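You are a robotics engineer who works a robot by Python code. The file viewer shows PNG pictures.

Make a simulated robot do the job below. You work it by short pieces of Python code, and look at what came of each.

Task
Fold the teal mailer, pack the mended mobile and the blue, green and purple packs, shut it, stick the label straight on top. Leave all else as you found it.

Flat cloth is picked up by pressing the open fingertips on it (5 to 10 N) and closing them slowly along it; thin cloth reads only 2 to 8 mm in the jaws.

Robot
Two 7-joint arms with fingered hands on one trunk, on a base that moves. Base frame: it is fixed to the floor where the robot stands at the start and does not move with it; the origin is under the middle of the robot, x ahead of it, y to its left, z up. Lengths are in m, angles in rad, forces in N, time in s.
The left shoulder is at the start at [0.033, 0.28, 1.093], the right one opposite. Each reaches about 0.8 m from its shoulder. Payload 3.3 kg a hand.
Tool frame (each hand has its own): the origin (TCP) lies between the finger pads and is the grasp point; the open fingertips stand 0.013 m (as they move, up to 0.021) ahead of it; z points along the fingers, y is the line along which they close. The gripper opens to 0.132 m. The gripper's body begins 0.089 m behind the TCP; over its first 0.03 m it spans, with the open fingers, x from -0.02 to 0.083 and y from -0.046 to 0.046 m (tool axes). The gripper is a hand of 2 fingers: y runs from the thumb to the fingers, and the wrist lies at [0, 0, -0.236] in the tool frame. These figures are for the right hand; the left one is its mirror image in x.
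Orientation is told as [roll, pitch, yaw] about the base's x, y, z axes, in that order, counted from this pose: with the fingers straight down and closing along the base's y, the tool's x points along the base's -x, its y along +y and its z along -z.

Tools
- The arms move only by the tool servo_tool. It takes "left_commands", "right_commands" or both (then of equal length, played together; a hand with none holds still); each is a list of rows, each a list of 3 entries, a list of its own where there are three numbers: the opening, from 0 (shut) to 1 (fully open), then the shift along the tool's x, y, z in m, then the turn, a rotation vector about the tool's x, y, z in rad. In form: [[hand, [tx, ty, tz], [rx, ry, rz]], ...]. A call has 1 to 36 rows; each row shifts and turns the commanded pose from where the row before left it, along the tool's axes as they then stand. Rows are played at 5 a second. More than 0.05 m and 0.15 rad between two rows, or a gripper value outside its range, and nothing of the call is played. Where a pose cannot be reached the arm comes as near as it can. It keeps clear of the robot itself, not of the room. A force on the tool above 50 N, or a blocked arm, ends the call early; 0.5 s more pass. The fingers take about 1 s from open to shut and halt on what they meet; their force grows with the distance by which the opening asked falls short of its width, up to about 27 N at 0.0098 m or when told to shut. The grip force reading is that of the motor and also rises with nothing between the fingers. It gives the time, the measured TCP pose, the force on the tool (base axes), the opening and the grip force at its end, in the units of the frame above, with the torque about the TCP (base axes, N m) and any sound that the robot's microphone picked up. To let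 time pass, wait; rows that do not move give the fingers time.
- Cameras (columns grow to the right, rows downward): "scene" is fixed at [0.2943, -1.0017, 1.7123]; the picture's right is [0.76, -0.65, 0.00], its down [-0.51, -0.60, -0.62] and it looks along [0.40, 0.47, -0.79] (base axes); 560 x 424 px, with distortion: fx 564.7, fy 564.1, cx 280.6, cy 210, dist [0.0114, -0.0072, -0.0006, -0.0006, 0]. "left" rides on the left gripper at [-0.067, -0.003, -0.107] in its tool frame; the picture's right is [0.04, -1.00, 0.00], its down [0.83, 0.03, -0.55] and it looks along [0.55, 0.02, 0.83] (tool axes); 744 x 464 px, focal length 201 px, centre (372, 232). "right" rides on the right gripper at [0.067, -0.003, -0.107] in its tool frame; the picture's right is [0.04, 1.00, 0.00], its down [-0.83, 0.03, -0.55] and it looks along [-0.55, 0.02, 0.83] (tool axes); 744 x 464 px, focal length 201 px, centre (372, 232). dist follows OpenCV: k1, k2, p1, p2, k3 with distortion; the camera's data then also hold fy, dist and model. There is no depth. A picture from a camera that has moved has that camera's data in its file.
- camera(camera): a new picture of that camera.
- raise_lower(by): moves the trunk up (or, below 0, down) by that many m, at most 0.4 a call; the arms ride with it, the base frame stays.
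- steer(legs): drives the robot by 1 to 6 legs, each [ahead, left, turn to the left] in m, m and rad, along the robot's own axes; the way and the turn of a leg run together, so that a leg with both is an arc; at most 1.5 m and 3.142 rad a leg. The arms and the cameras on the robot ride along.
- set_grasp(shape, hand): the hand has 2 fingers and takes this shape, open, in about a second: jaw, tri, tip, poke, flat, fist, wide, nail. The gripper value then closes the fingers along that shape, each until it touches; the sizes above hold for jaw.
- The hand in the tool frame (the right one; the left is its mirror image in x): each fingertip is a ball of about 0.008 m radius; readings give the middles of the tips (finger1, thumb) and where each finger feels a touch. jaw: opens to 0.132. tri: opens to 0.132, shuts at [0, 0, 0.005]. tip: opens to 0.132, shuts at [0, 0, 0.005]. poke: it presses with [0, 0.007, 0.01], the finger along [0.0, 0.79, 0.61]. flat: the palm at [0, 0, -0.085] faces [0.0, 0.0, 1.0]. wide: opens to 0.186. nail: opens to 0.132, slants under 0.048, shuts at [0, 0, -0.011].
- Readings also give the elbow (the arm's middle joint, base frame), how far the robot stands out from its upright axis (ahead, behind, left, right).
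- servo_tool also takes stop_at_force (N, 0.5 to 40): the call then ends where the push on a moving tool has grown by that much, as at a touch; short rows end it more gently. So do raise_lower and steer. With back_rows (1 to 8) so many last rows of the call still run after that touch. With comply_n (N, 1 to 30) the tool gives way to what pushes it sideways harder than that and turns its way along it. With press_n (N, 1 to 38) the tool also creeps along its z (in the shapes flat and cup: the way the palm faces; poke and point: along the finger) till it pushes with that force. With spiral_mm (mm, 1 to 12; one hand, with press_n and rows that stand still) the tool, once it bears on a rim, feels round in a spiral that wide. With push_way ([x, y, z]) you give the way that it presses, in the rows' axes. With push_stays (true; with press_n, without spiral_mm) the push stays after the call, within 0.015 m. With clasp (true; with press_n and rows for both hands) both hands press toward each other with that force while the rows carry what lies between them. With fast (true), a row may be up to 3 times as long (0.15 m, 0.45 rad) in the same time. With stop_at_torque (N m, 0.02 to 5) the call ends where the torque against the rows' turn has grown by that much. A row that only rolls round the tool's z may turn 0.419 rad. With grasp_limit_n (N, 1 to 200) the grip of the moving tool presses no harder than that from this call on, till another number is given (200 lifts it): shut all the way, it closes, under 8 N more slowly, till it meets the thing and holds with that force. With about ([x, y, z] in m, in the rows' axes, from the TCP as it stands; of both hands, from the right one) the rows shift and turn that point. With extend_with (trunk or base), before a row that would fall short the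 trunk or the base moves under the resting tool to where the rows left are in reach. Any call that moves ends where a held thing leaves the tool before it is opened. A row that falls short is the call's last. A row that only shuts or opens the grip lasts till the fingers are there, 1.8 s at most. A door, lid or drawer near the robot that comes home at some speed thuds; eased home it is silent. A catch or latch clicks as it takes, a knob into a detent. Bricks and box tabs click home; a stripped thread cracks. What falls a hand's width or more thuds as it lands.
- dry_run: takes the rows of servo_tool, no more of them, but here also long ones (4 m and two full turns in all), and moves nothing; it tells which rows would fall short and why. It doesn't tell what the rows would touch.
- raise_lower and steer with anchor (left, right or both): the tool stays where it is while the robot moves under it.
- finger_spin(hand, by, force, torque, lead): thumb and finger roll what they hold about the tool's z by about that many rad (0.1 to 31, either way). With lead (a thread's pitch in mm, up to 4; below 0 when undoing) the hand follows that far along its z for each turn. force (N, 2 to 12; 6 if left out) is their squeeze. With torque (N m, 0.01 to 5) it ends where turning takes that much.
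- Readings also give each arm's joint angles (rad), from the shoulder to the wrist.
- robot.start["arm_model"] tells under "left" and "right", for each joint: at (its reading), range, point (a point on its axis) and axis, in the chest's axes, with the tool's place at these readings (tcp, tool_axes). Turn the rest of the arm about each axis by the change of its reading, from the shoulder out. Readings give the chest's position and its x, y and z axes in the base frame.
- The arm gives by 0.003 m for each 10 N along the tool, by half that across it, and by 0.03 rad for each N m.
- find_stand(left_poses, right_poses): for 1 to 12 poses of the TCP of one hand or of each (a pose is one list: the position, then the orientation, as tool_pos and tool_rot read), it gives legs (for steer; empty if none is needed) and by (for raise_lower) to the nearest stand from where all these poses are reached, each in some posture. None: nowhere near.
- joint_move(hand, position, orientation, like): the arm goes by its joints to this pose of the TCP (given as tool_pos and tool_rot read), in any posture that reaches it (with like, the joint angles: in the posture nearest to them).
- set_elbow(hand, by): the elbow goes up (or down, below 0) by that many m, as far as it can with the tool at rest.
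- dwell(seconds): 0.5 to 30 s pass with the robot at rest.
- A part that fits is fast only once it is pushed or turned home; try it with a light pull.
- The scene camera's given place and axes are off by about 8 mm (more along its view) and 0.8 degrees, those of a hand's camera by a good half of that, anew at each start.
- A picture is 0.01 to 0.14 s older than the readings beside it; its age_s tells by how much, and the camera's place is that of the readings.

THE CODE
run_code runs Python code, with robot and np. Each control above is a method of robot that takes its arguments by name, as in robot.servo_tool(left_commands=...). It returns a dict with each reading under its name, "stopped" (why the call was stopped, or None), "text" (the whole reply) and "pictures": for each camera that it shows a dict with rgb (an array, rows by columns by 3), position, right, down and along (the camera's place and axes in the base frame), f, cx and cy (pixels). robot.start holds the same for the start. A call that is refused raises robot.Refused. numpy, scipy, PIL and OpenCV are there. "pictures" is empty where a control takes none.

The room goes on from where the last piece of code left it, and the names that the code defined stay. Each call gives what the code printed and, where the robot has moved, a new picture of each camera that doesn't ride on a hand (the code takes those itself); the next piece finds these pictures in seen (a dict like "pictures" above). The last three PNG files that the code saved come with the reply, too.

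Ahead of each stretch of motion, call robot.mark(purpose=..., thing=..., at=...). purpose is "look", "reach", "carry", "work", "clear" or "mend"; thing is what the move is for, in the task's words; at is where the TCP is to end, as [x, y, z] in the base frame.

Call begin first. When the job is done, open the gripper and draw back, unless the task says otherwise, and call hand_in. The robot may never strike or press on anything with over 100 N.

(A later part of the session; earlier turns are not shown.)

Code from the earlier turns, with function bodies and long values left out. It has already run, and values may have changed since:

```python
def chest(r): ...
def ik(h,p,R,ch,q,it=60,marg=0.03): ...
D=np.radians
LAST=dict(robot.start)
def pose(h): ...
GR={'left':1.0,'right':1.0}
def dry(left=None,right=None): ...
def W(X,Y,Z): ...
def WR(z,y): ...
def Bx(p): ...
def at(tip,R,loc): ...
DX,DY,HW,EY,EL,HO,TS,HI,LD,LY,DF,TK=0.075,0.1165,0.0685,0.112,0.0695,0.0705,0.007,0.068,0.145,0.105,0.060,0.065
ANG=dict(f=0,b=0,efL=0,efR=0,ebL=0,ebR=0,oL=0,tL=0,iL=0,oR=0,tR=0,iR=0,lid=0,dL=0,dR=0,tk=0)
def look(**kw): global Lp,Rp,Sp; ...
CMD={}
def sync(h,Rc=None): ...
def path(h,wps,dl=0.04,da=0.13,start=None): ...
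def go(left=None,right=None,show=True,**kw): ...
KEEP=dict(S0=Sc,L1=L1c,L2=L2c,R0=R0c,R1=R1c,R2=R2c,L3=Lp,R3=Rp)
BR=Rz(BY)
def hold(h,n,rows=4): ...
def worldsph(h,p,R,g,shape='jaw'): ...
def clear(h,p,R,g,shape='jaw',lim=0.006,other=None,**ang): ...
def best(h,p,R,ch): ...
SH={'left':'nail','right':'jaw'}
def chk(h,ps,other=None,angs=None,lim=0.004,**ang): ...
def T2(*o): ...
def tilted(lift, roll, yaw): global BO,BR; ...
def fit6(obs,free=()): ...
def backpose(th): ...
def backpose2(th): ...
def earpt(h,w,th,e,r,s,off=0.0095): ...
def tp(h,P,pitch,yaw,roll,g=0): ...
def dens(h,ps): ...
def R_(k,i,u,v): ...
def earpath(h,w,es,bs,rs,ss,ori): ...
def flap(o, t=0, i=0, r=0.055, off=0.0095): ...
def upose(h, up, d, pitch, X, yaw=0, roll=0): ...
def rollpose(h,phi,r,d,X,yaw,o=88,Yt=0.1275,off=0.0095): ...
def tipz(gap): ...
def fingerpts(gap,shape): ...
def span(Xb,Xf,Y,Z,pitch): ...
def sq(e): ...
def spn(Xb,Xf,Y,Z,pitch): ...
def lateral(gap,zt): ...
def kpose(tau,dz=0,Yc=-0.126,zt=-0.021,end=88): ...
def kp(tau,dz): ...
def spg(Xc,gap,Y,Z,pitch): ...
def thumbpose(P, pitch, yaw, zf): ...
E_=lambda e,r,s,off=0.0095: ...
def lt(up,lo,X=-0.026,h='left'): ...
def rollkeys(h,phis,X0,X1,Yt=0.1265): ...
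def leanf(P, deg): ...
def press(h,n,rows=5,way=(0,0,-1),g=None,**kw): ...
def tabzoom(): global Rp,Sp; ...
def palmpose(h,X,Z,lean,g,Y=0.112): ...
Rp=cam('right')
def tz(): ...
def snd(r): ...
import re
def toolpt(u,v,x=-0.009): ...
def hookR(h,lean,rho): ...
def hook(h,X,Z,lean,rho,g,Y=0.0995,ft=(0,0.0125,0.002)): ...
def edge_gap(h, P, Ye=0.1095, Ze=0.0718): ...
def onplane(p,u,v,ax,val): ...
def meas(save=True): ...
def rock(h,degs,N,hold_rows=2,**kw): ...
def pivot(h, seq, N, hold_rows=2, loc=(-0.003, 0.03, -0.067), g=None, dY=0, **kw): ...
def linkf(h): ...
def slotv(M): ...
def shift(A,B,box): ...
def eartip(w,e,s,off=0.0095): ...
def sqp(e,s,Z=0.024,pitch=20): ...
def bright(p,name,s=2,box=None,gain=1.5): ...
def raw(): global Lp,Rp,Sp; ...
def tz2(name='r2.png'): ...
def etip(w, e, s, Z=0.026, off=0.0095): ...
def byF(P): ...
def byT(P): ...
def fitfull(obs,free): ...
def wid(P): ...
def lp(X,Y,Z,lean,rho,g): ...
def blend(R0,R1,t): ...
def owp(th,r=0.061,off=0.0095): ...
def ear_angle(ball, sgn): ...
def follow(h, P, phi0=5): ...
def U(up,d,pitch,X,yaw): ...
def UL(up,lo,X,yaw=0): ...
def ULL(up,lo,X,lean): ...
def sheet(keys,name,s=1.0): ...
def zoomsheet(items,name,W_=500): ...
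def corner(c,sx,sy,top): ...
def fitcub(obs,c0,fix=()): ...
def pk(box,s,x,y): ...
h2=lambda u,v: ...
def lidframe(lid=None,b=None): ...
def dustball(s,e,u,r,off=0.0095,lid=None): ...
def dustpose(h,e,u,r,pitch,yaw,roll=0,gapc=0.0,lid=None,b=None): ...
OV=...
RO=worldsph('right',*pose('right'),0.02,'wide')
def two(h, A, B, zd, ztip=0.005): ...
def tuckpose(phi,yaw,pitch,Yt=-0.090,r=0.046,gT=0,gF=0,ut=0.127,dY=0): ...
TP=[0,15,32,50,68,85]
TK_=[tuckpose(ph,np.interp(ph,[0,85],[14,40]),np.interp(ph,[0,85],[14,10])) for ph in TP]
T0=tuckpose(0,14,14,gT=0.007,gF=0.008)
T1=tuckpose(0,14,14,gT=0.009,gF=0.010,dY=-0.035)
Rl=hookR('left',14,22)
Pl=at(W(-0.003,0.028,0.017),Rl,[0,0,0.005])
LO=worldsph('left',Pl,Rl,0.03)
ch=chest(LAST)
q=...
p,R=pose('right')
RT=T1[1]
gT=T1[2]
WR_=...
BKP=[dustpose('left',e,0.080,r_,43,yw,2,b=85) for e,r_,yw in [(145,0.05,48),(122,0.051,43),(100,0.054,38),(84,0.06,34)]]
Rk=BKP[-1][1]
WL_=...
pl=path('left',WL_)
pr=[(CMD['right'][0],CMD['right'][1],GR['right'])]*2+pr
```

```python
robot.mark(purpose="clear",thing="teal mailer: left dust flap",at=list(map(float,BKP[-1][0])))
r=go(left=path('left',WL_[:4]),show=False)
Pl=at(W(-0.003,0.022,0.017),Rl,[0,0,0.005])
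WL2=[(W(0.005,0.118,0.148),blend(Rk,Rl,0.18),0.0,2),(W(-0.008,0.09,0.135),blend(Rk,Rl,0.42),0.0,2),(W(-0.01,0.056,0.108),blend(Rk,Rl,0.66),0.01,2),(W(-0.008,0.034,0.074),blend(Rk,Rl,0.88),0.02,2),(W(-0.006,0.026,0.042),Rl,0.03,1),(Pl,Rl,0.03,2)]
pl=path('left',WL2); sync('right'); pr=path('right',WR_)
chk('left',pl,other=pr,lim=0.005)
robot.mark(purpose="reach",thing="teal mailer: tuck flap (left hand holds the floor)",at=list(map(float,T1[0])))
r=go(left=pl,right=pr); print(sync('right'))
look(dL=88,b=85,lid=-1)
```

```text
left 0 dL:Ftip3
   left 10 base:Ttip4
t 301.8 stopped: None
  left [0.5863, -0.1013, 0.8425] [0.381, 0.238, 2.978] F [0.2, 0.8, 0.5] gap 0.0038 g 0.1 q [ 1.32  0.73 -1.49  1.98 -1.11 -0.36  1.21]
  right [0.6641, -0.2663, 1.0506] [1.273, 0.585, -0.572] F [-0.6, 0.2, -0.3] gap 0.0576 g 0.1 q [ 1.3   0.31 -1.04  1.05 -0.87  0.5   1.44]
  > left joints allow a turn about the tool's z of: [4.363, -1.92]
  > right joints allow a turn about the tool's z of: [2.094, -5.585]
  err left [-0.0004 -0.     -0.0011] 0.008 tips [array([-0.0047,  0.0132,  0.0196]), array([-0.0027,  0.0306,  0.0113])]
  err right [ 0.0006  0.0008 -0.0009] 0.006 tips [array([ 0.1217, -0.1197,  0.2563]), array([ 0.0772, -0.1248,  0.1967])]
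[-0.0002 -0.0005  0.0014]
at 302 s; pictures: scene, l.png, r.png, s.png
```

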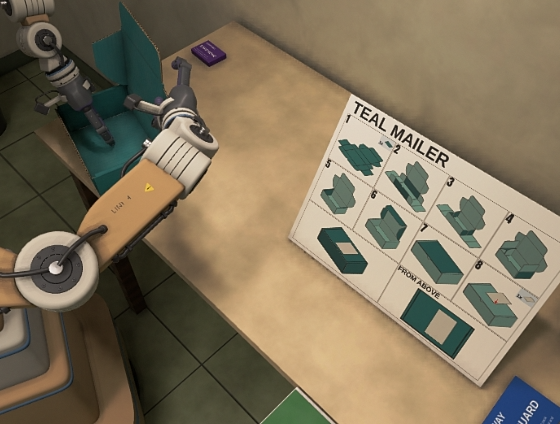

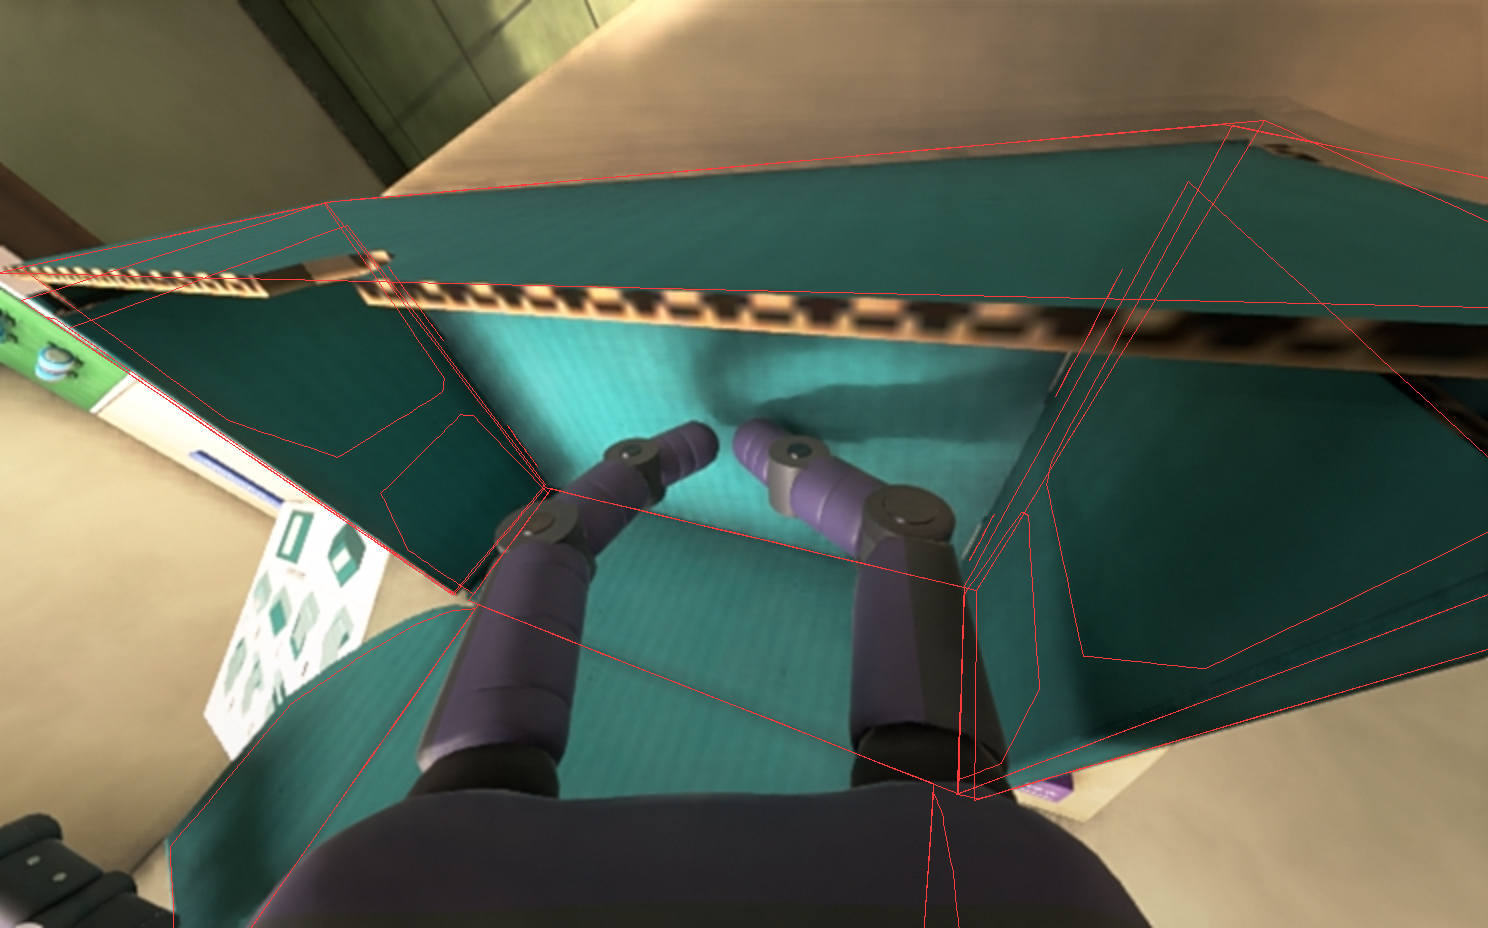

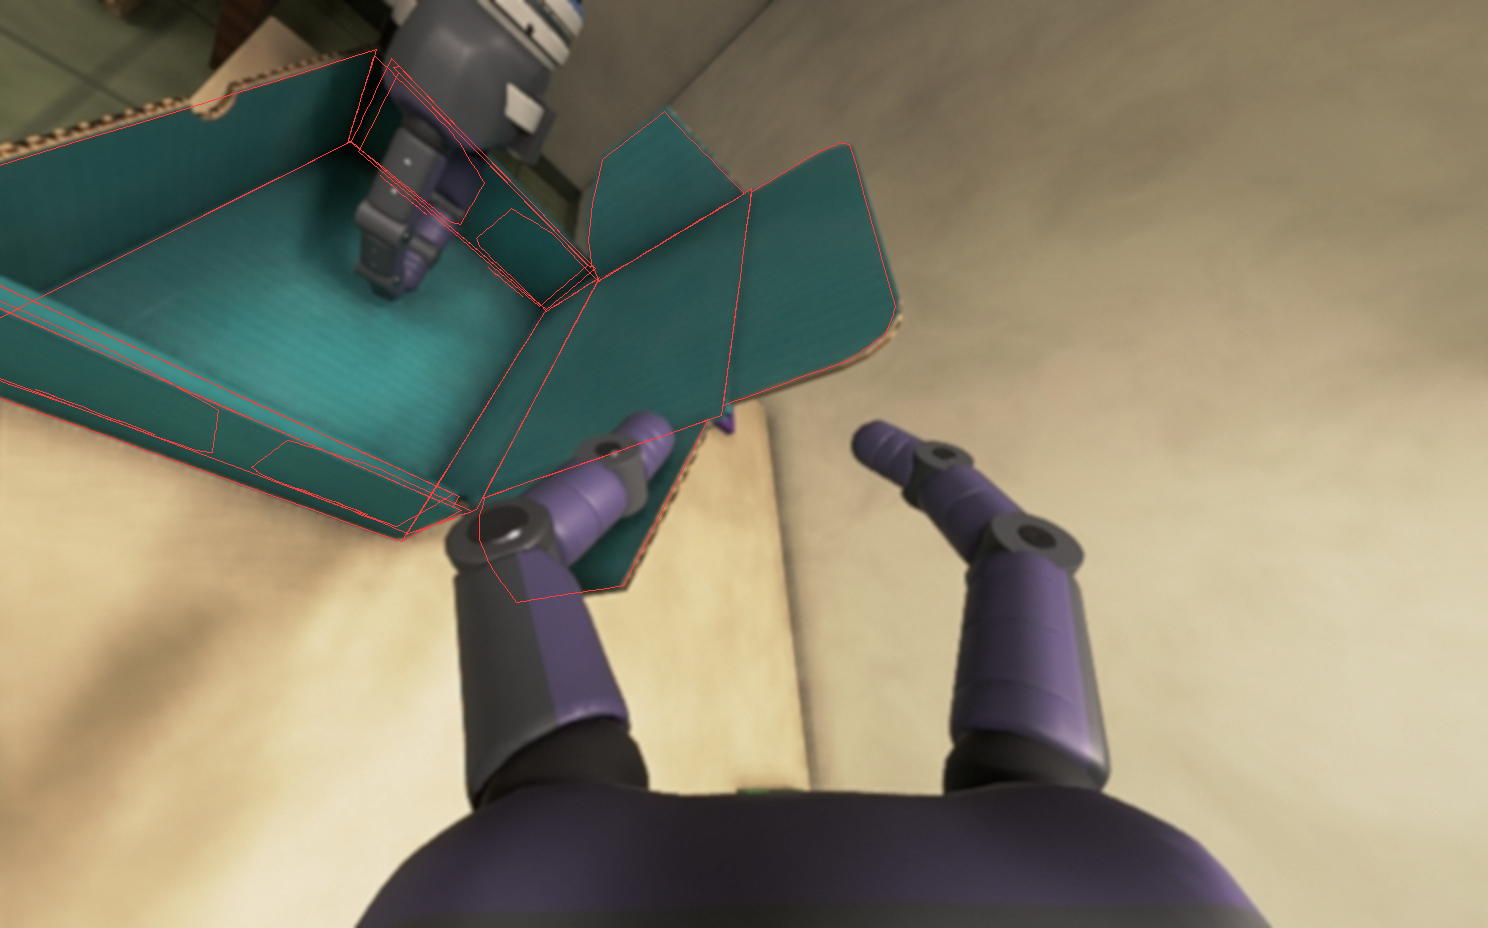

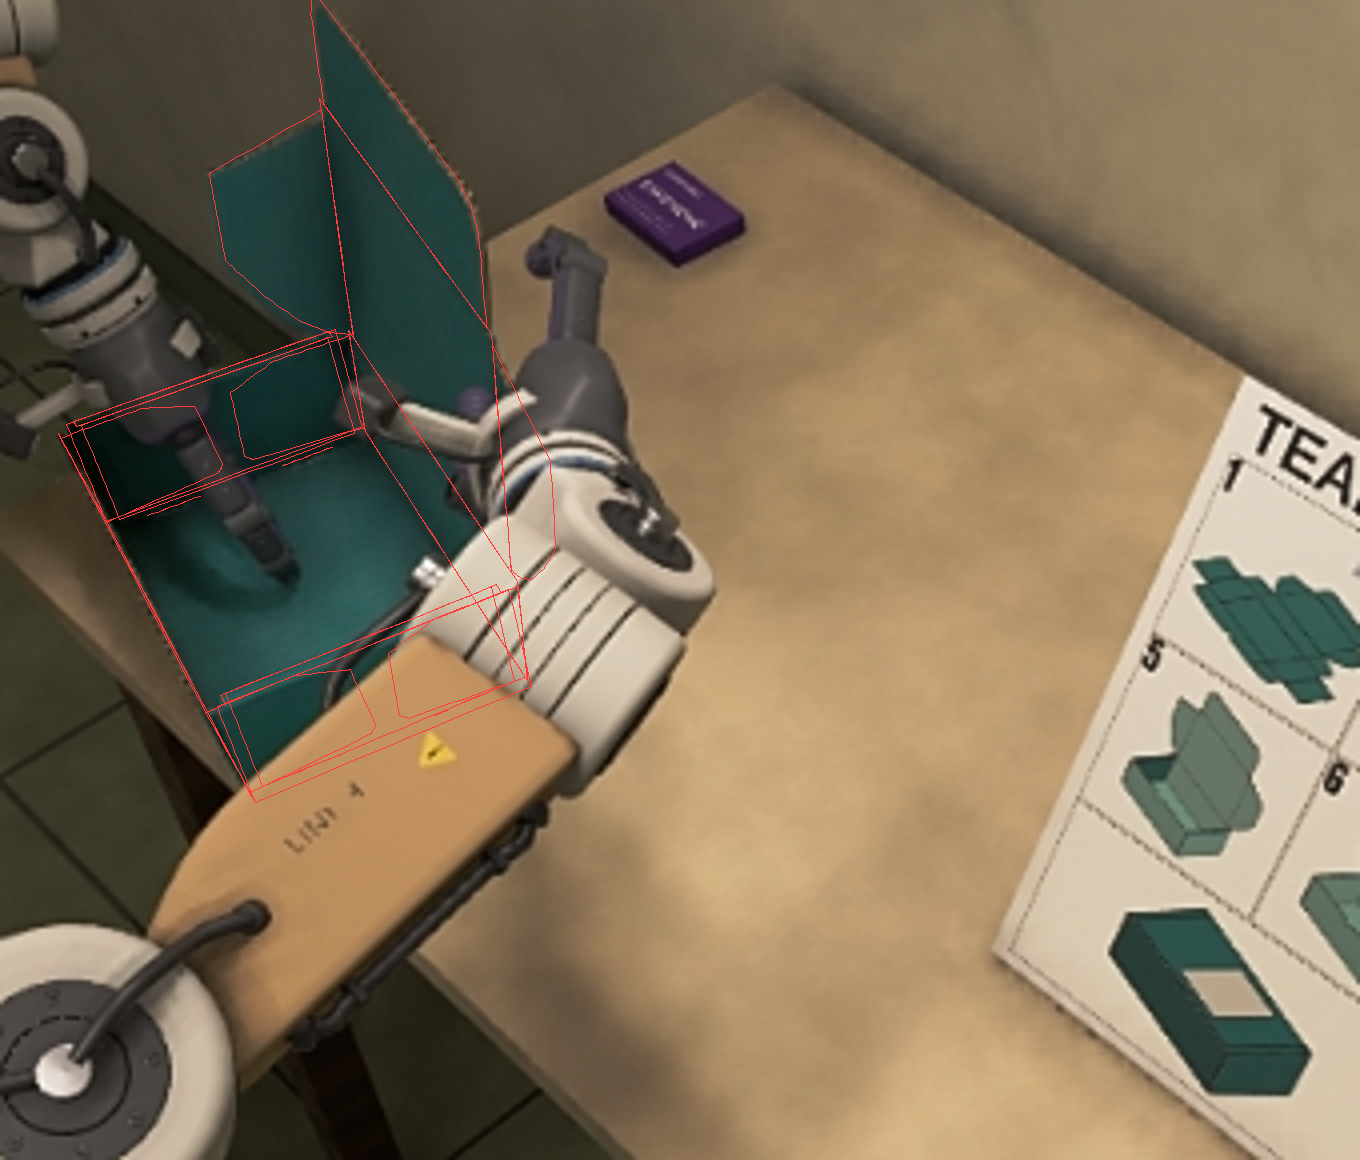

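```python
r=hold('left',16,rows=4)
robot.mark(purpose="work",thing="teal mailer: tuck flap",at=list(map(float,TK_[-1][0])))
r=go(right=path('right',[T0+(2,)]+[P+(2,) for P in TK_[1:4]]))
look(tk=50)
```

```text
t 303.1 stopped: None
  left [0.5864, -0.1011, 0.837] [0.382, 0.247, 2.983] F [1.0, 2.5, 14.8] gap 0.0039 g 0.1 q [ 1.3   0.73 -1.49  1.96 -1.09 -0.37  1.18]
  > left_mean force: [0.86, 2.8, 10.44]
  > left_touch: [-, [-0.0052, -0.0063, 0.0119]]
  > right_mean force: [-0.23, -0.05, -0.23]
  > left joints allow a turn about the tool's z of: [4.363, -1.92]
[array([-0.0046,  0.0134,  0.0142]), array([-0.0041,  0.028 ,  0.0116])]
t 305.4 stopped: None
  right [0.6498, -0.2224, 1.0502] [1.355, -0.356, -0.6] F [-2.2, -2.3, 4.0] gap 0.0367 g 2.4 q [ 1.15  0.42 -1.17  1.61 -0.43 -0.04  0.81]
  > left_touch: [-, [-0.0048, -0.0104, 0.0134]]
  > right_touch: [[0.0045, 0.0227, 0.0031], [-0.0052, -0.0239, 0.0119]]
  > right joints allow a turn about the tool's z of: [2.793, -4.538]
  err right [ 0.0006 -0.0022  0.001 ] 0.009 tips [array([ 0.0737, -0.0738,  0.2504]), array([ 0.0837, -0.0908,  0.2068])]
at 305 s; pictures: scene, l.png, r.png, s.png
```

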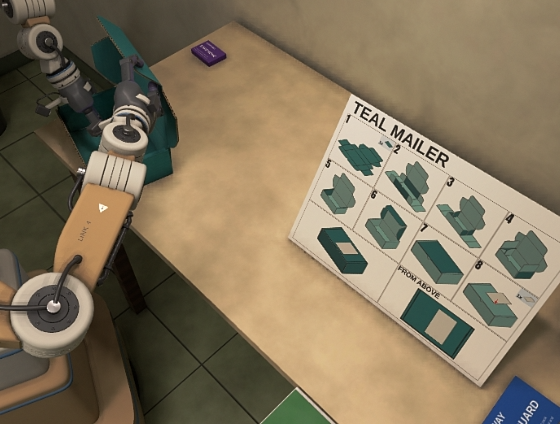

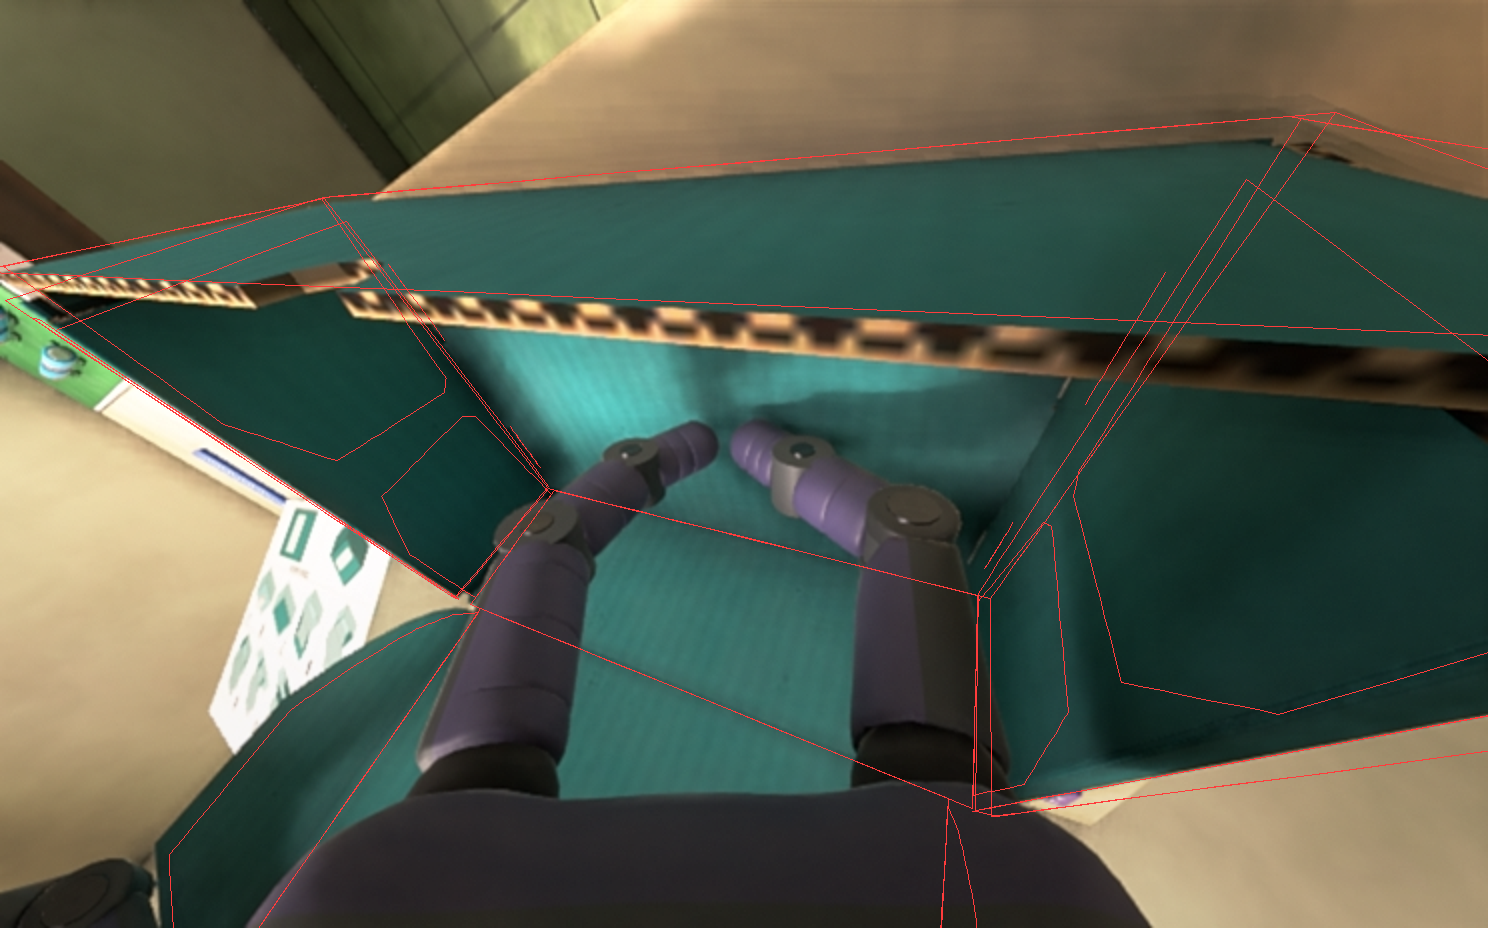

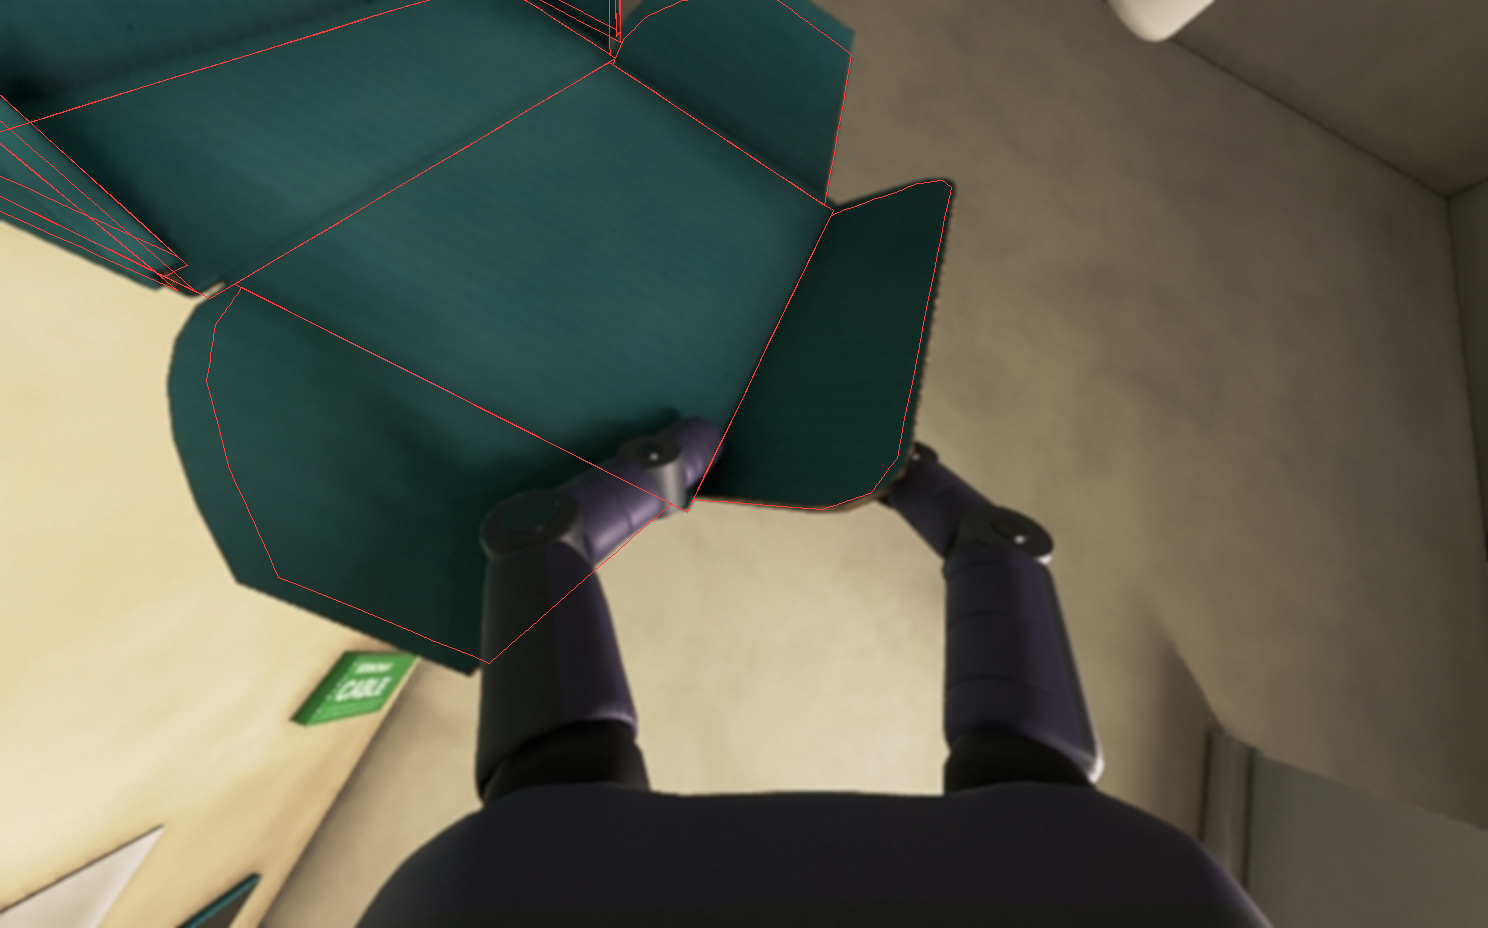

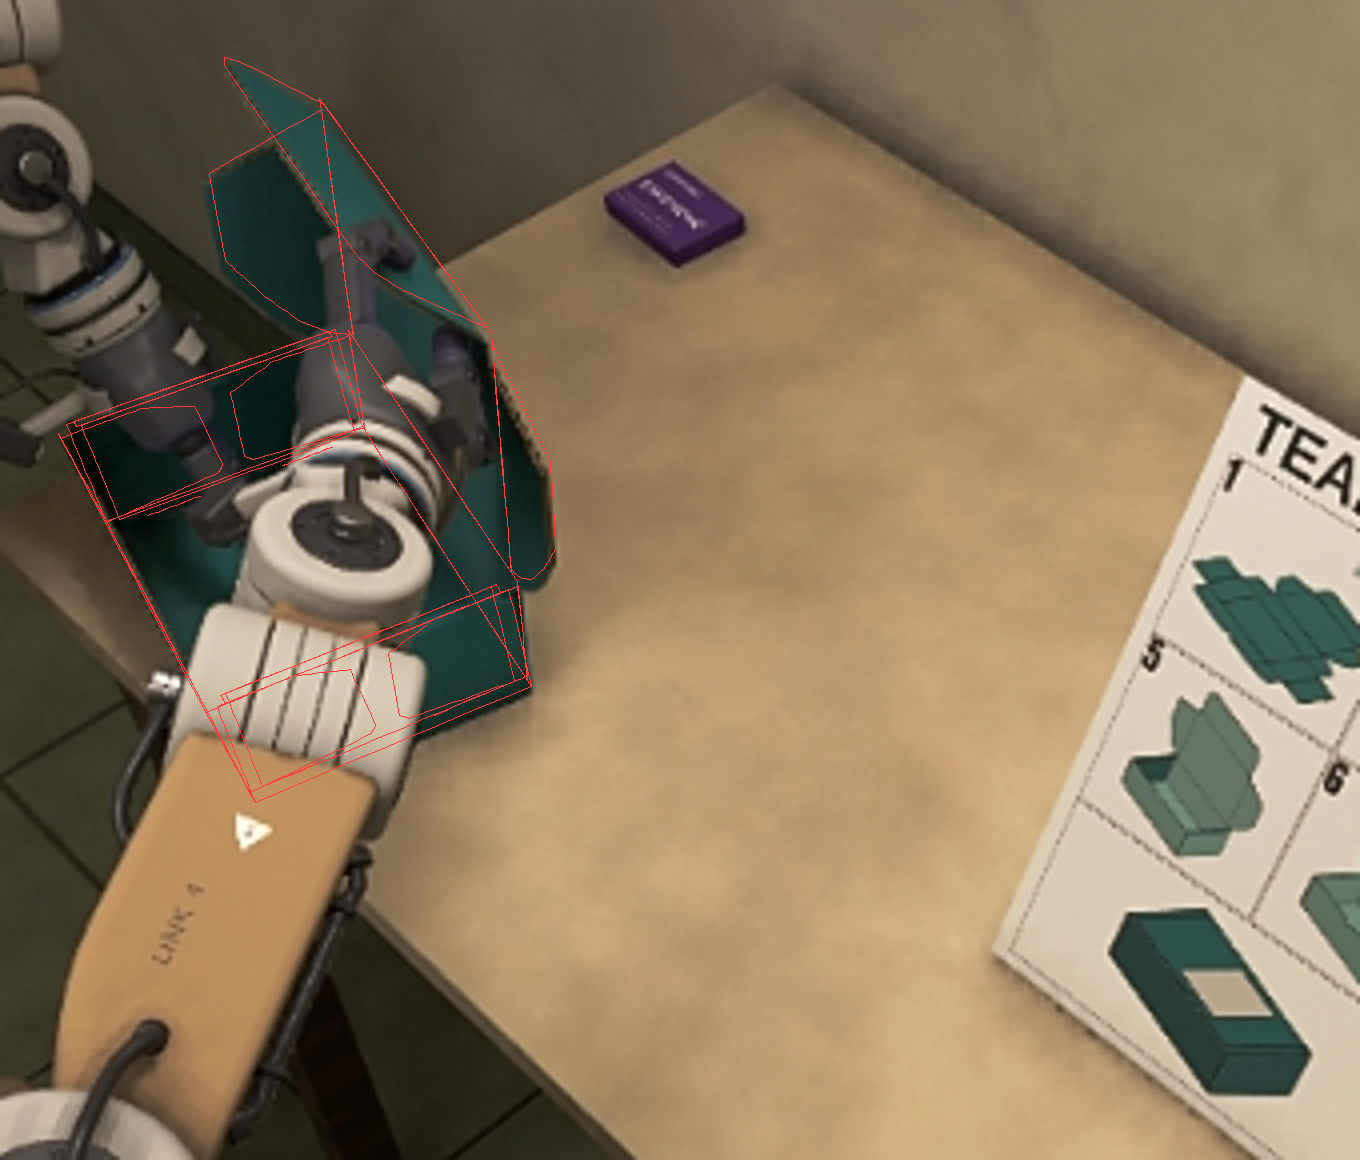

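```python
TK2=[tuckpose(ph,yw,pt,r=0.047,ut=0.125) for ph,yw,pt in [(68,35,11),(86,41,10)]]
r=go(right=path('right',[P+(2,) for P in TK2]),stop_at_force=8)
look(tk=86)
```

```text
t 306.7 stopped: None
  right [0.6389, -0.2098, 1.0403] [1.294, -0.91, -0.658] F [-0.9, 0.9, 6.5] gap 0.0487 g 0.1 q [ 1.09  0.42 -1.3   1.81 -0.17 -0.4   0.24]
  > left_touch: [-, [-0.0052, -0.0086, 0.0129]]
  > right_touch: [[0.0051, 0.03, 0.0046], [-0.0042, -0.0346, 0.0136]]
  > right joints allow a turn about the tool's z of: [3.316, -3.84]
  err right [-0.0009 -0.0002  0.0031] 0.007 tips [array([ 0.05  , -0.0508,  0.2372]), array([ 0.0833, -0.0913,  0.1986])]
at 307 s; pictures: scene, l.png, r.png, s.png
```

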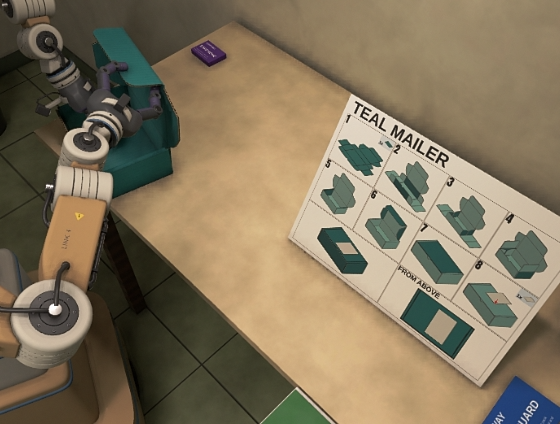

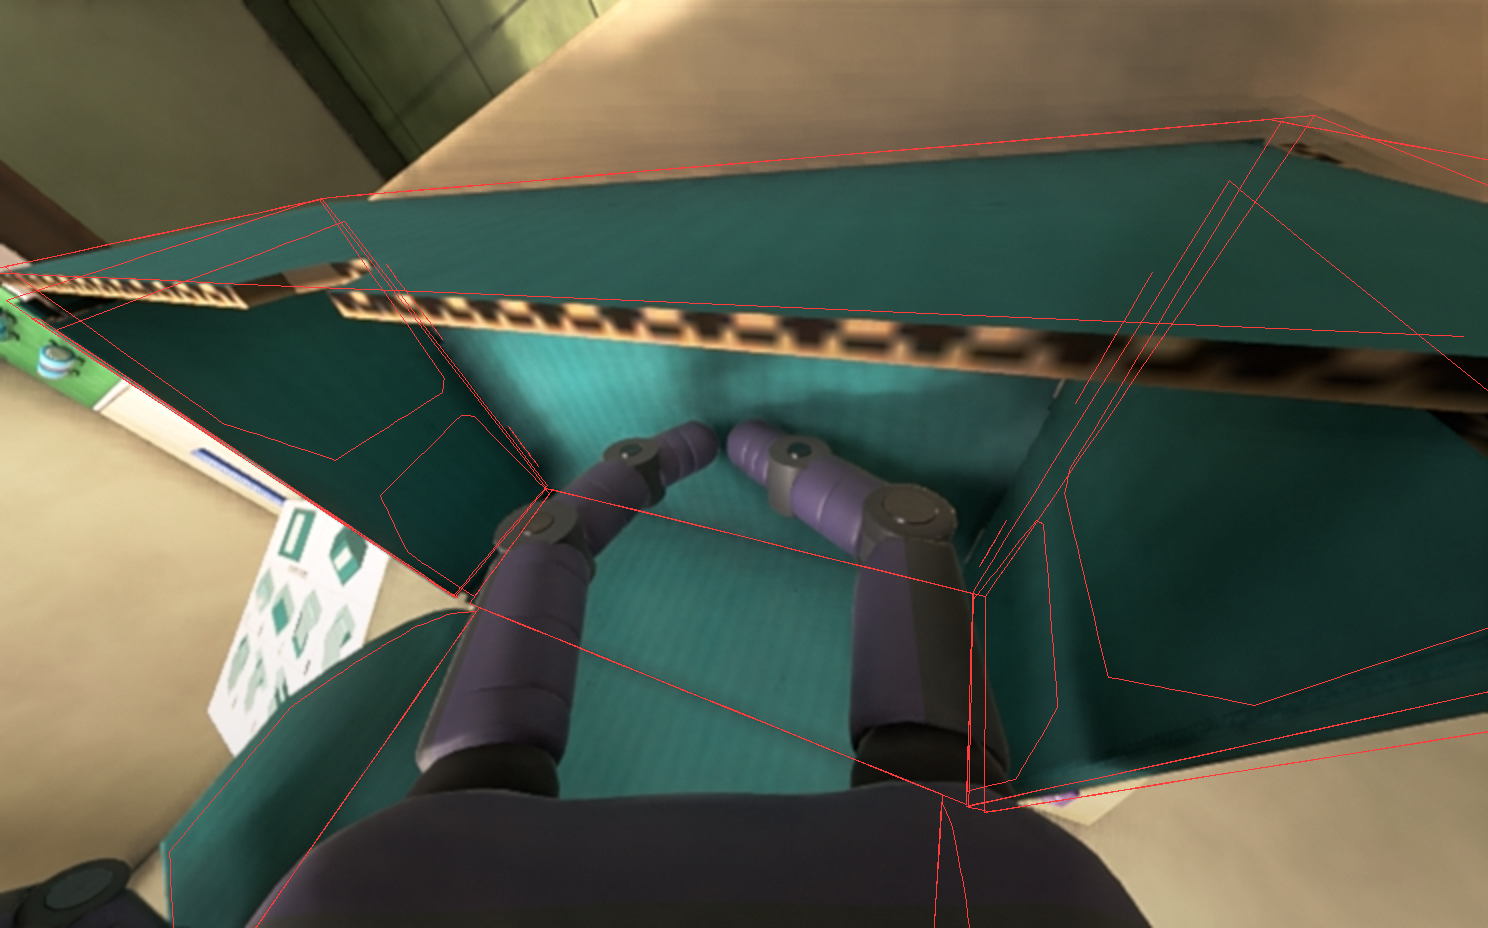

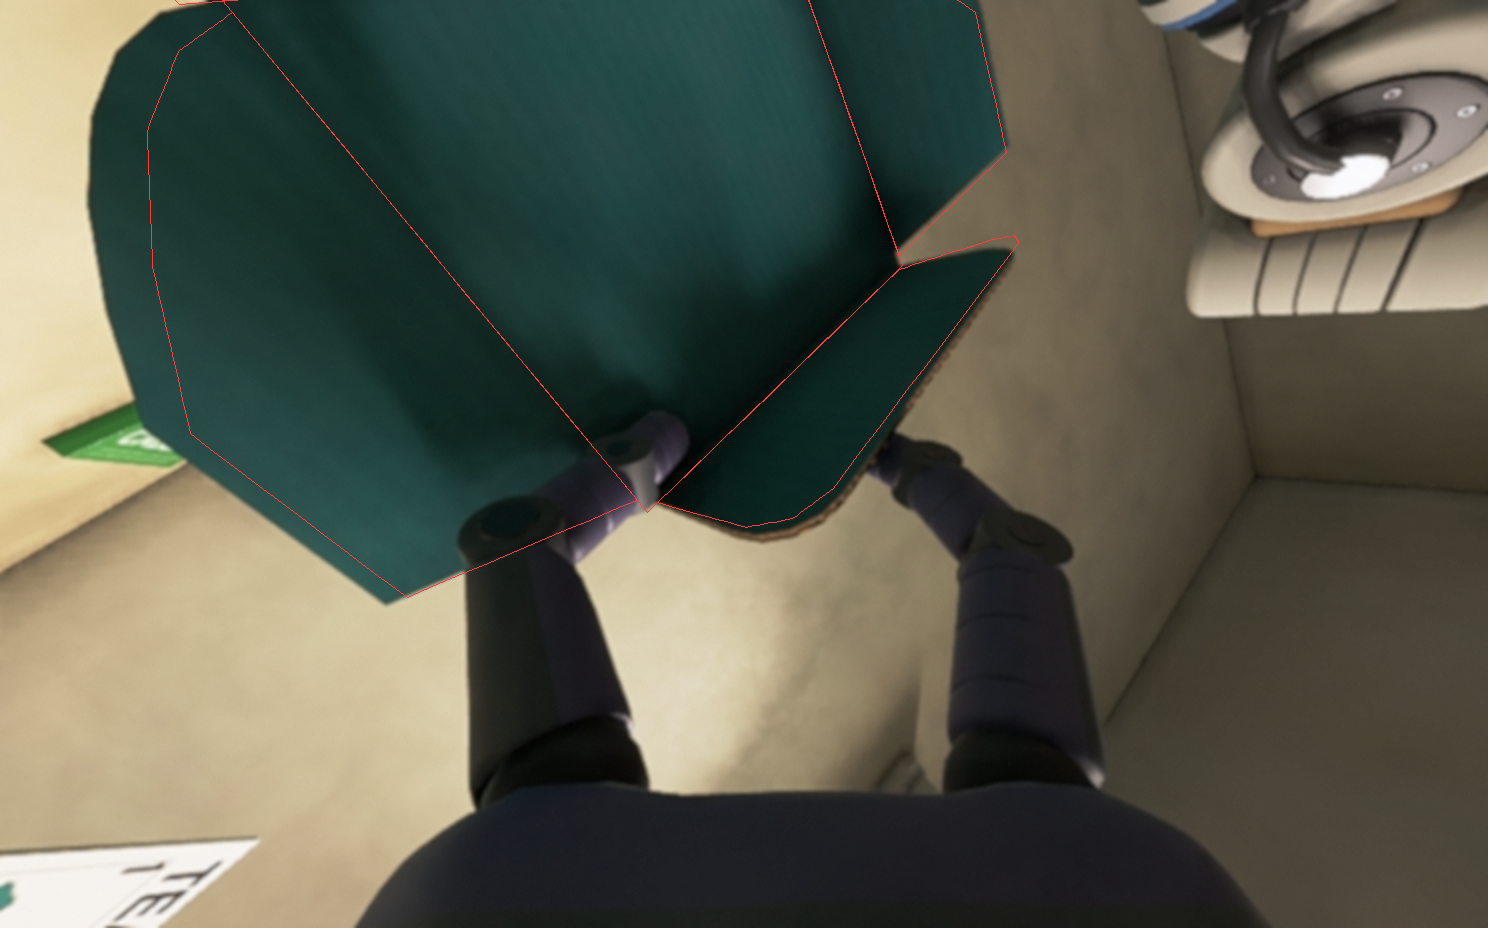

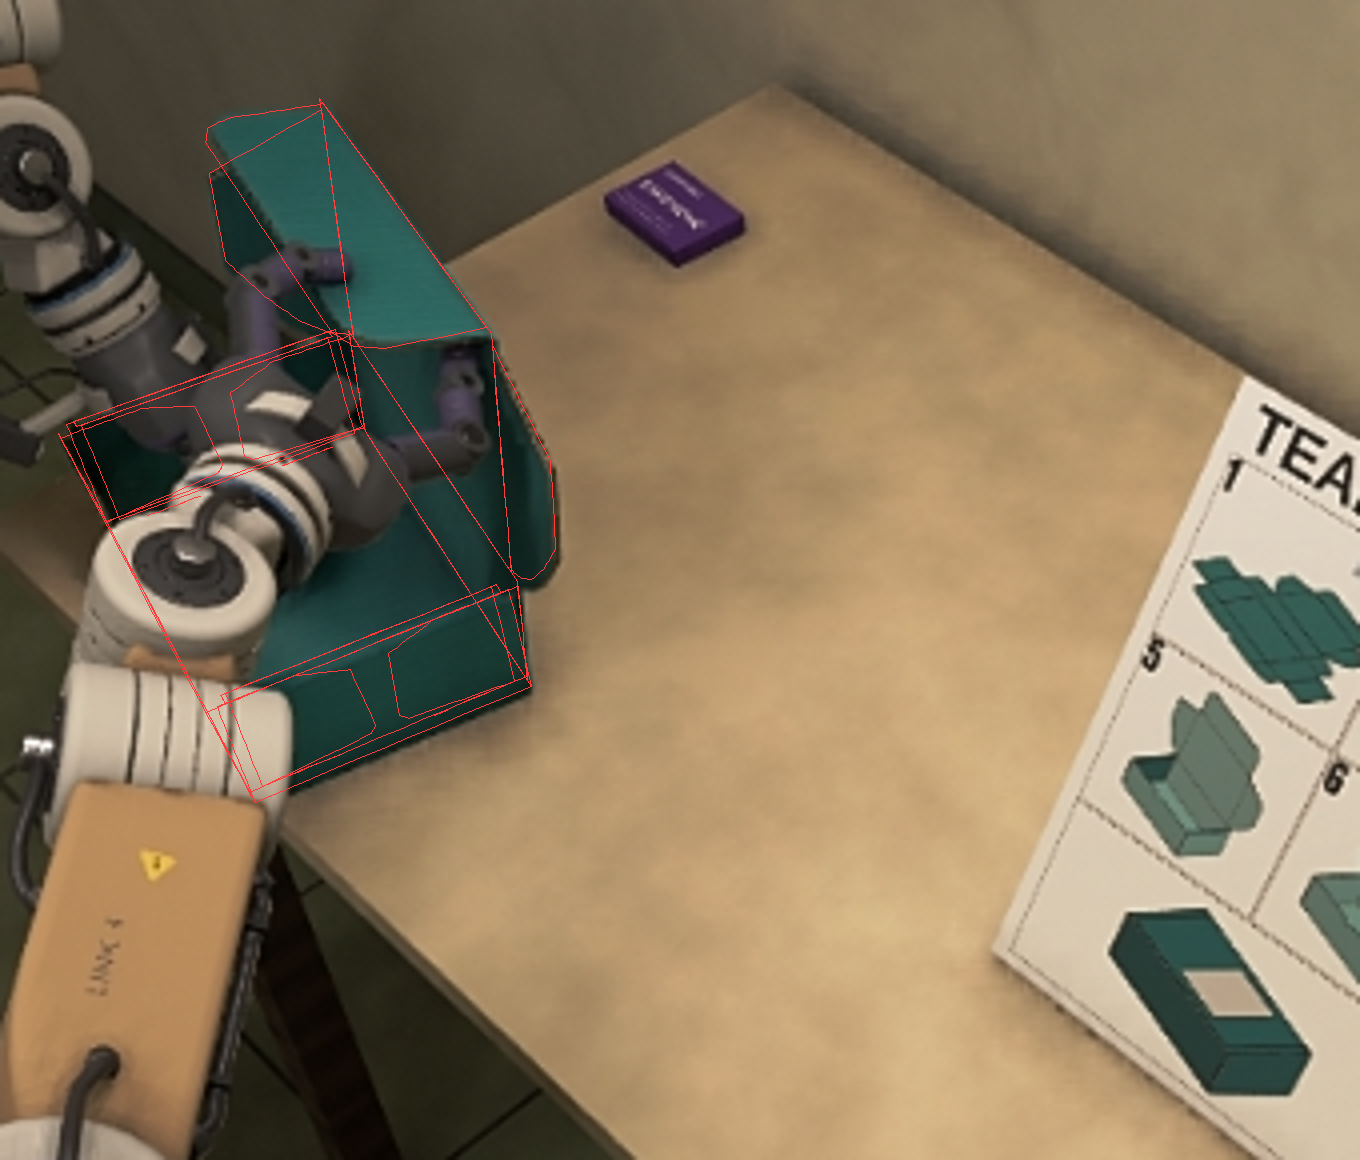

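```python
KEEP['R5']=Rp
ANG.update(tk=38,lid=-1,b=85,dR=0)
EK=[0,14,30,48,66,84,102,120,136,150,162]; BK_=[85,89,93,95,95,94,91,88,86,85,85]; LK=[-1,0,1,1,1,0,0,0,-2,-4,-5.5]
DR=[]
for e,b,l in zip(EK,BK_,LK):
    ANG['lid']=l
    DR.append(dustpose('right',e,0.076,0.051,np.interp(e,[0,145],[42,42]),np.interp(e,[0,30,160],[4,8,50]),np.interp(e,[0,30,145],[16,10,0]),b=b))
ANG['lid']=-1
LO=worldsph('left',*pose('left'),0.03); q=np.array(LAST['right_joint angles'])
for e,b,l,P in zip(EK,BK_,LK,DR):
    q,er=ik('right',P[0],P[1],ch,q); print(e,np.round(Bx(P[0]),3),round(er,4),np.round(q,2),clear('right',*P,'wide',0.006,LO,dR=e,b=b,lid=l))
U1=tuckpose(62,33,11,gF=0.001,gT=0.002); U2=tuckpose(40,26,12,gF=0.004,gT=0.005,dY=-0.006); U3=tuckpose(36,22,14,gF=0.006,gT=0.006,dY=-0.045,ut=0.132)
Rd=DR[0][1]
WP=[U1+(2,),U2+(2,),U3+(2,),(W(0.095,-0.155,0.232),blend(U3[1],Rd,0.3),0.17,2),(W(0.118,-0.165,0.21),blend(U3[1],Rd,0.65),0.09,2),(W(0.118,-0.165,0.18),blend(U3[1],Rd,0.9),0.02,2),(DR[0][0]+BR@np.array([0.005,0,0]),Rd,0.0,2)]
ps=path('right',WP); chk('right',ps[3:],other=[(*pose('left'),0.03)],lim=0.005); dry(right=ps)
dry(right=(ps+path('right',[P+(1,) for P in DR[1:]],start=ps[-1]))[:36])
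```

```text
0 [ 0.101 -0.16   0.148] 0.0001 [ 1.63 -0.08 -1.98  0.34 -0.82  1.12  1.12] dR:Tdist0
14 [ 0.075 -0.161  0.15 ] 0.0002 [ 1.58 -0.04 -1.32  0.27 -1.39  0.56  0.54] dR:Tdist0
30 [ 0.048 -0.157  0.148] 0.0205 [ 1.6  -0.16 -1.52  0.06 -1.44  0.78  0.42] dR:Ftip0
48 [ 0.029 -0.15   0.146] 0.0465 [ 1.59 -0.16 -1.41  0.06 -1.44  0.67  0.45] dR:Ftip0
66 [ 0.018 -0.139  0.145] 0.0666 [ 1.57 -0.16 -1.17  0.06 -1.44  0.41  0.46] dR:Ftip0
84 [ 0.014 -0.125  0.146] 0.0809 [ 1.53 -0.15 -0.66  0.06 -1.44 -0.14  0.41] dR:Ftip0
102 [ 0.018 -0.11   0.149] 0.091 [ 1.6  -0.21 -0.89  0.06 -1.42  0.04  0.58] dR:Ftip0
120 [ 0.027 -0.093  0.152] 0.0962 [ 1.63 -0.28 -0.92  0.06 -1.36 -0.01  0.73] dR:Ftip0
136 [ 0.041 -0.08   0.154] 0.0952 [ 1.66 -0.36 -1.02  0.06 -1.29 -0.01  0.89] dR:Ftip0
150 [ 0.055 -0.069  0.154] 0.0923 [ 1.66 -0.37 -1.03  0.06 -1.23 -0.03  0.95] dR:Ftip0
162 [ 0.066 -0.062  0.153] 0.091 [ 1.65 -0.37 -0.96  0.06 -1.2  -0.11  0.97] dR:Ftip0
   right 0 lid:Ttip2 tk:Ftip-8
   right 1 lid:Ttip3 tk:Fdist-6
   right 2 lid:Ttip5 tk:Fdist3
   right 12 dR:Tdist5
DRY 16 every row is in reach
right fingertips at the last pose, as now bent (base frame): [[0.681, -0.278, 0.99], [0.654, -0.315, 0.942]]
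DRY 26 every row is in reach
right fingertips at the last pose, as now bent (base frame): [[0.665, -0.185, 0.996], [0.627, -0.207, 0.947]]
at 307 s; pictures: scene
```

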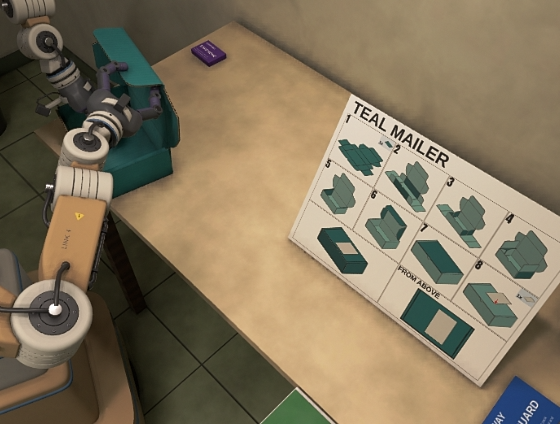

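```python
def run(h,ps,**kw):
    for t in range(3):
        r=go(**{h:ps},**kw)
        m=re.search(r'stopped in row (\d+).*held thing left',r['stopped'] or '')
        if not m or kw.get('_nores'): return r
        k=int(m.group(1)); GR[h]=ps[k-1][2]; ps=dens(h,ps[max(k-1,0):])
    return r
robot.mark(purpose="reach",thing="teal mailer: right dust flap",at=list(map(float,WP[-1][0])))
r=run('right',ps)
look()
```

```text
t 311.2 stopped: None
  right [0.6686, -0.3, 0.9693] [0.817, 0.206, -0.42] F [-0.7, 0.7, 0.7] gap 0.0002 g 27.2 q [ 1.64 -0.06 -2.01  0.38 -0.72  1.12  1.21]
  > left_touch: [-, [-0.0045, -0.0092, 0.0127]]
  > right joints allow a turn about the tool's z of: [1.745, -5.411]
  err right [ 0.0021  0.0001 -0.0007] 0.001 tips [array([ 0.1104, -0.1531,  0.1473]), array([ 0.1067, -0.1602,  0.1415])]
at 311 s; pictures: scene, l.png, r.png, s.png
```

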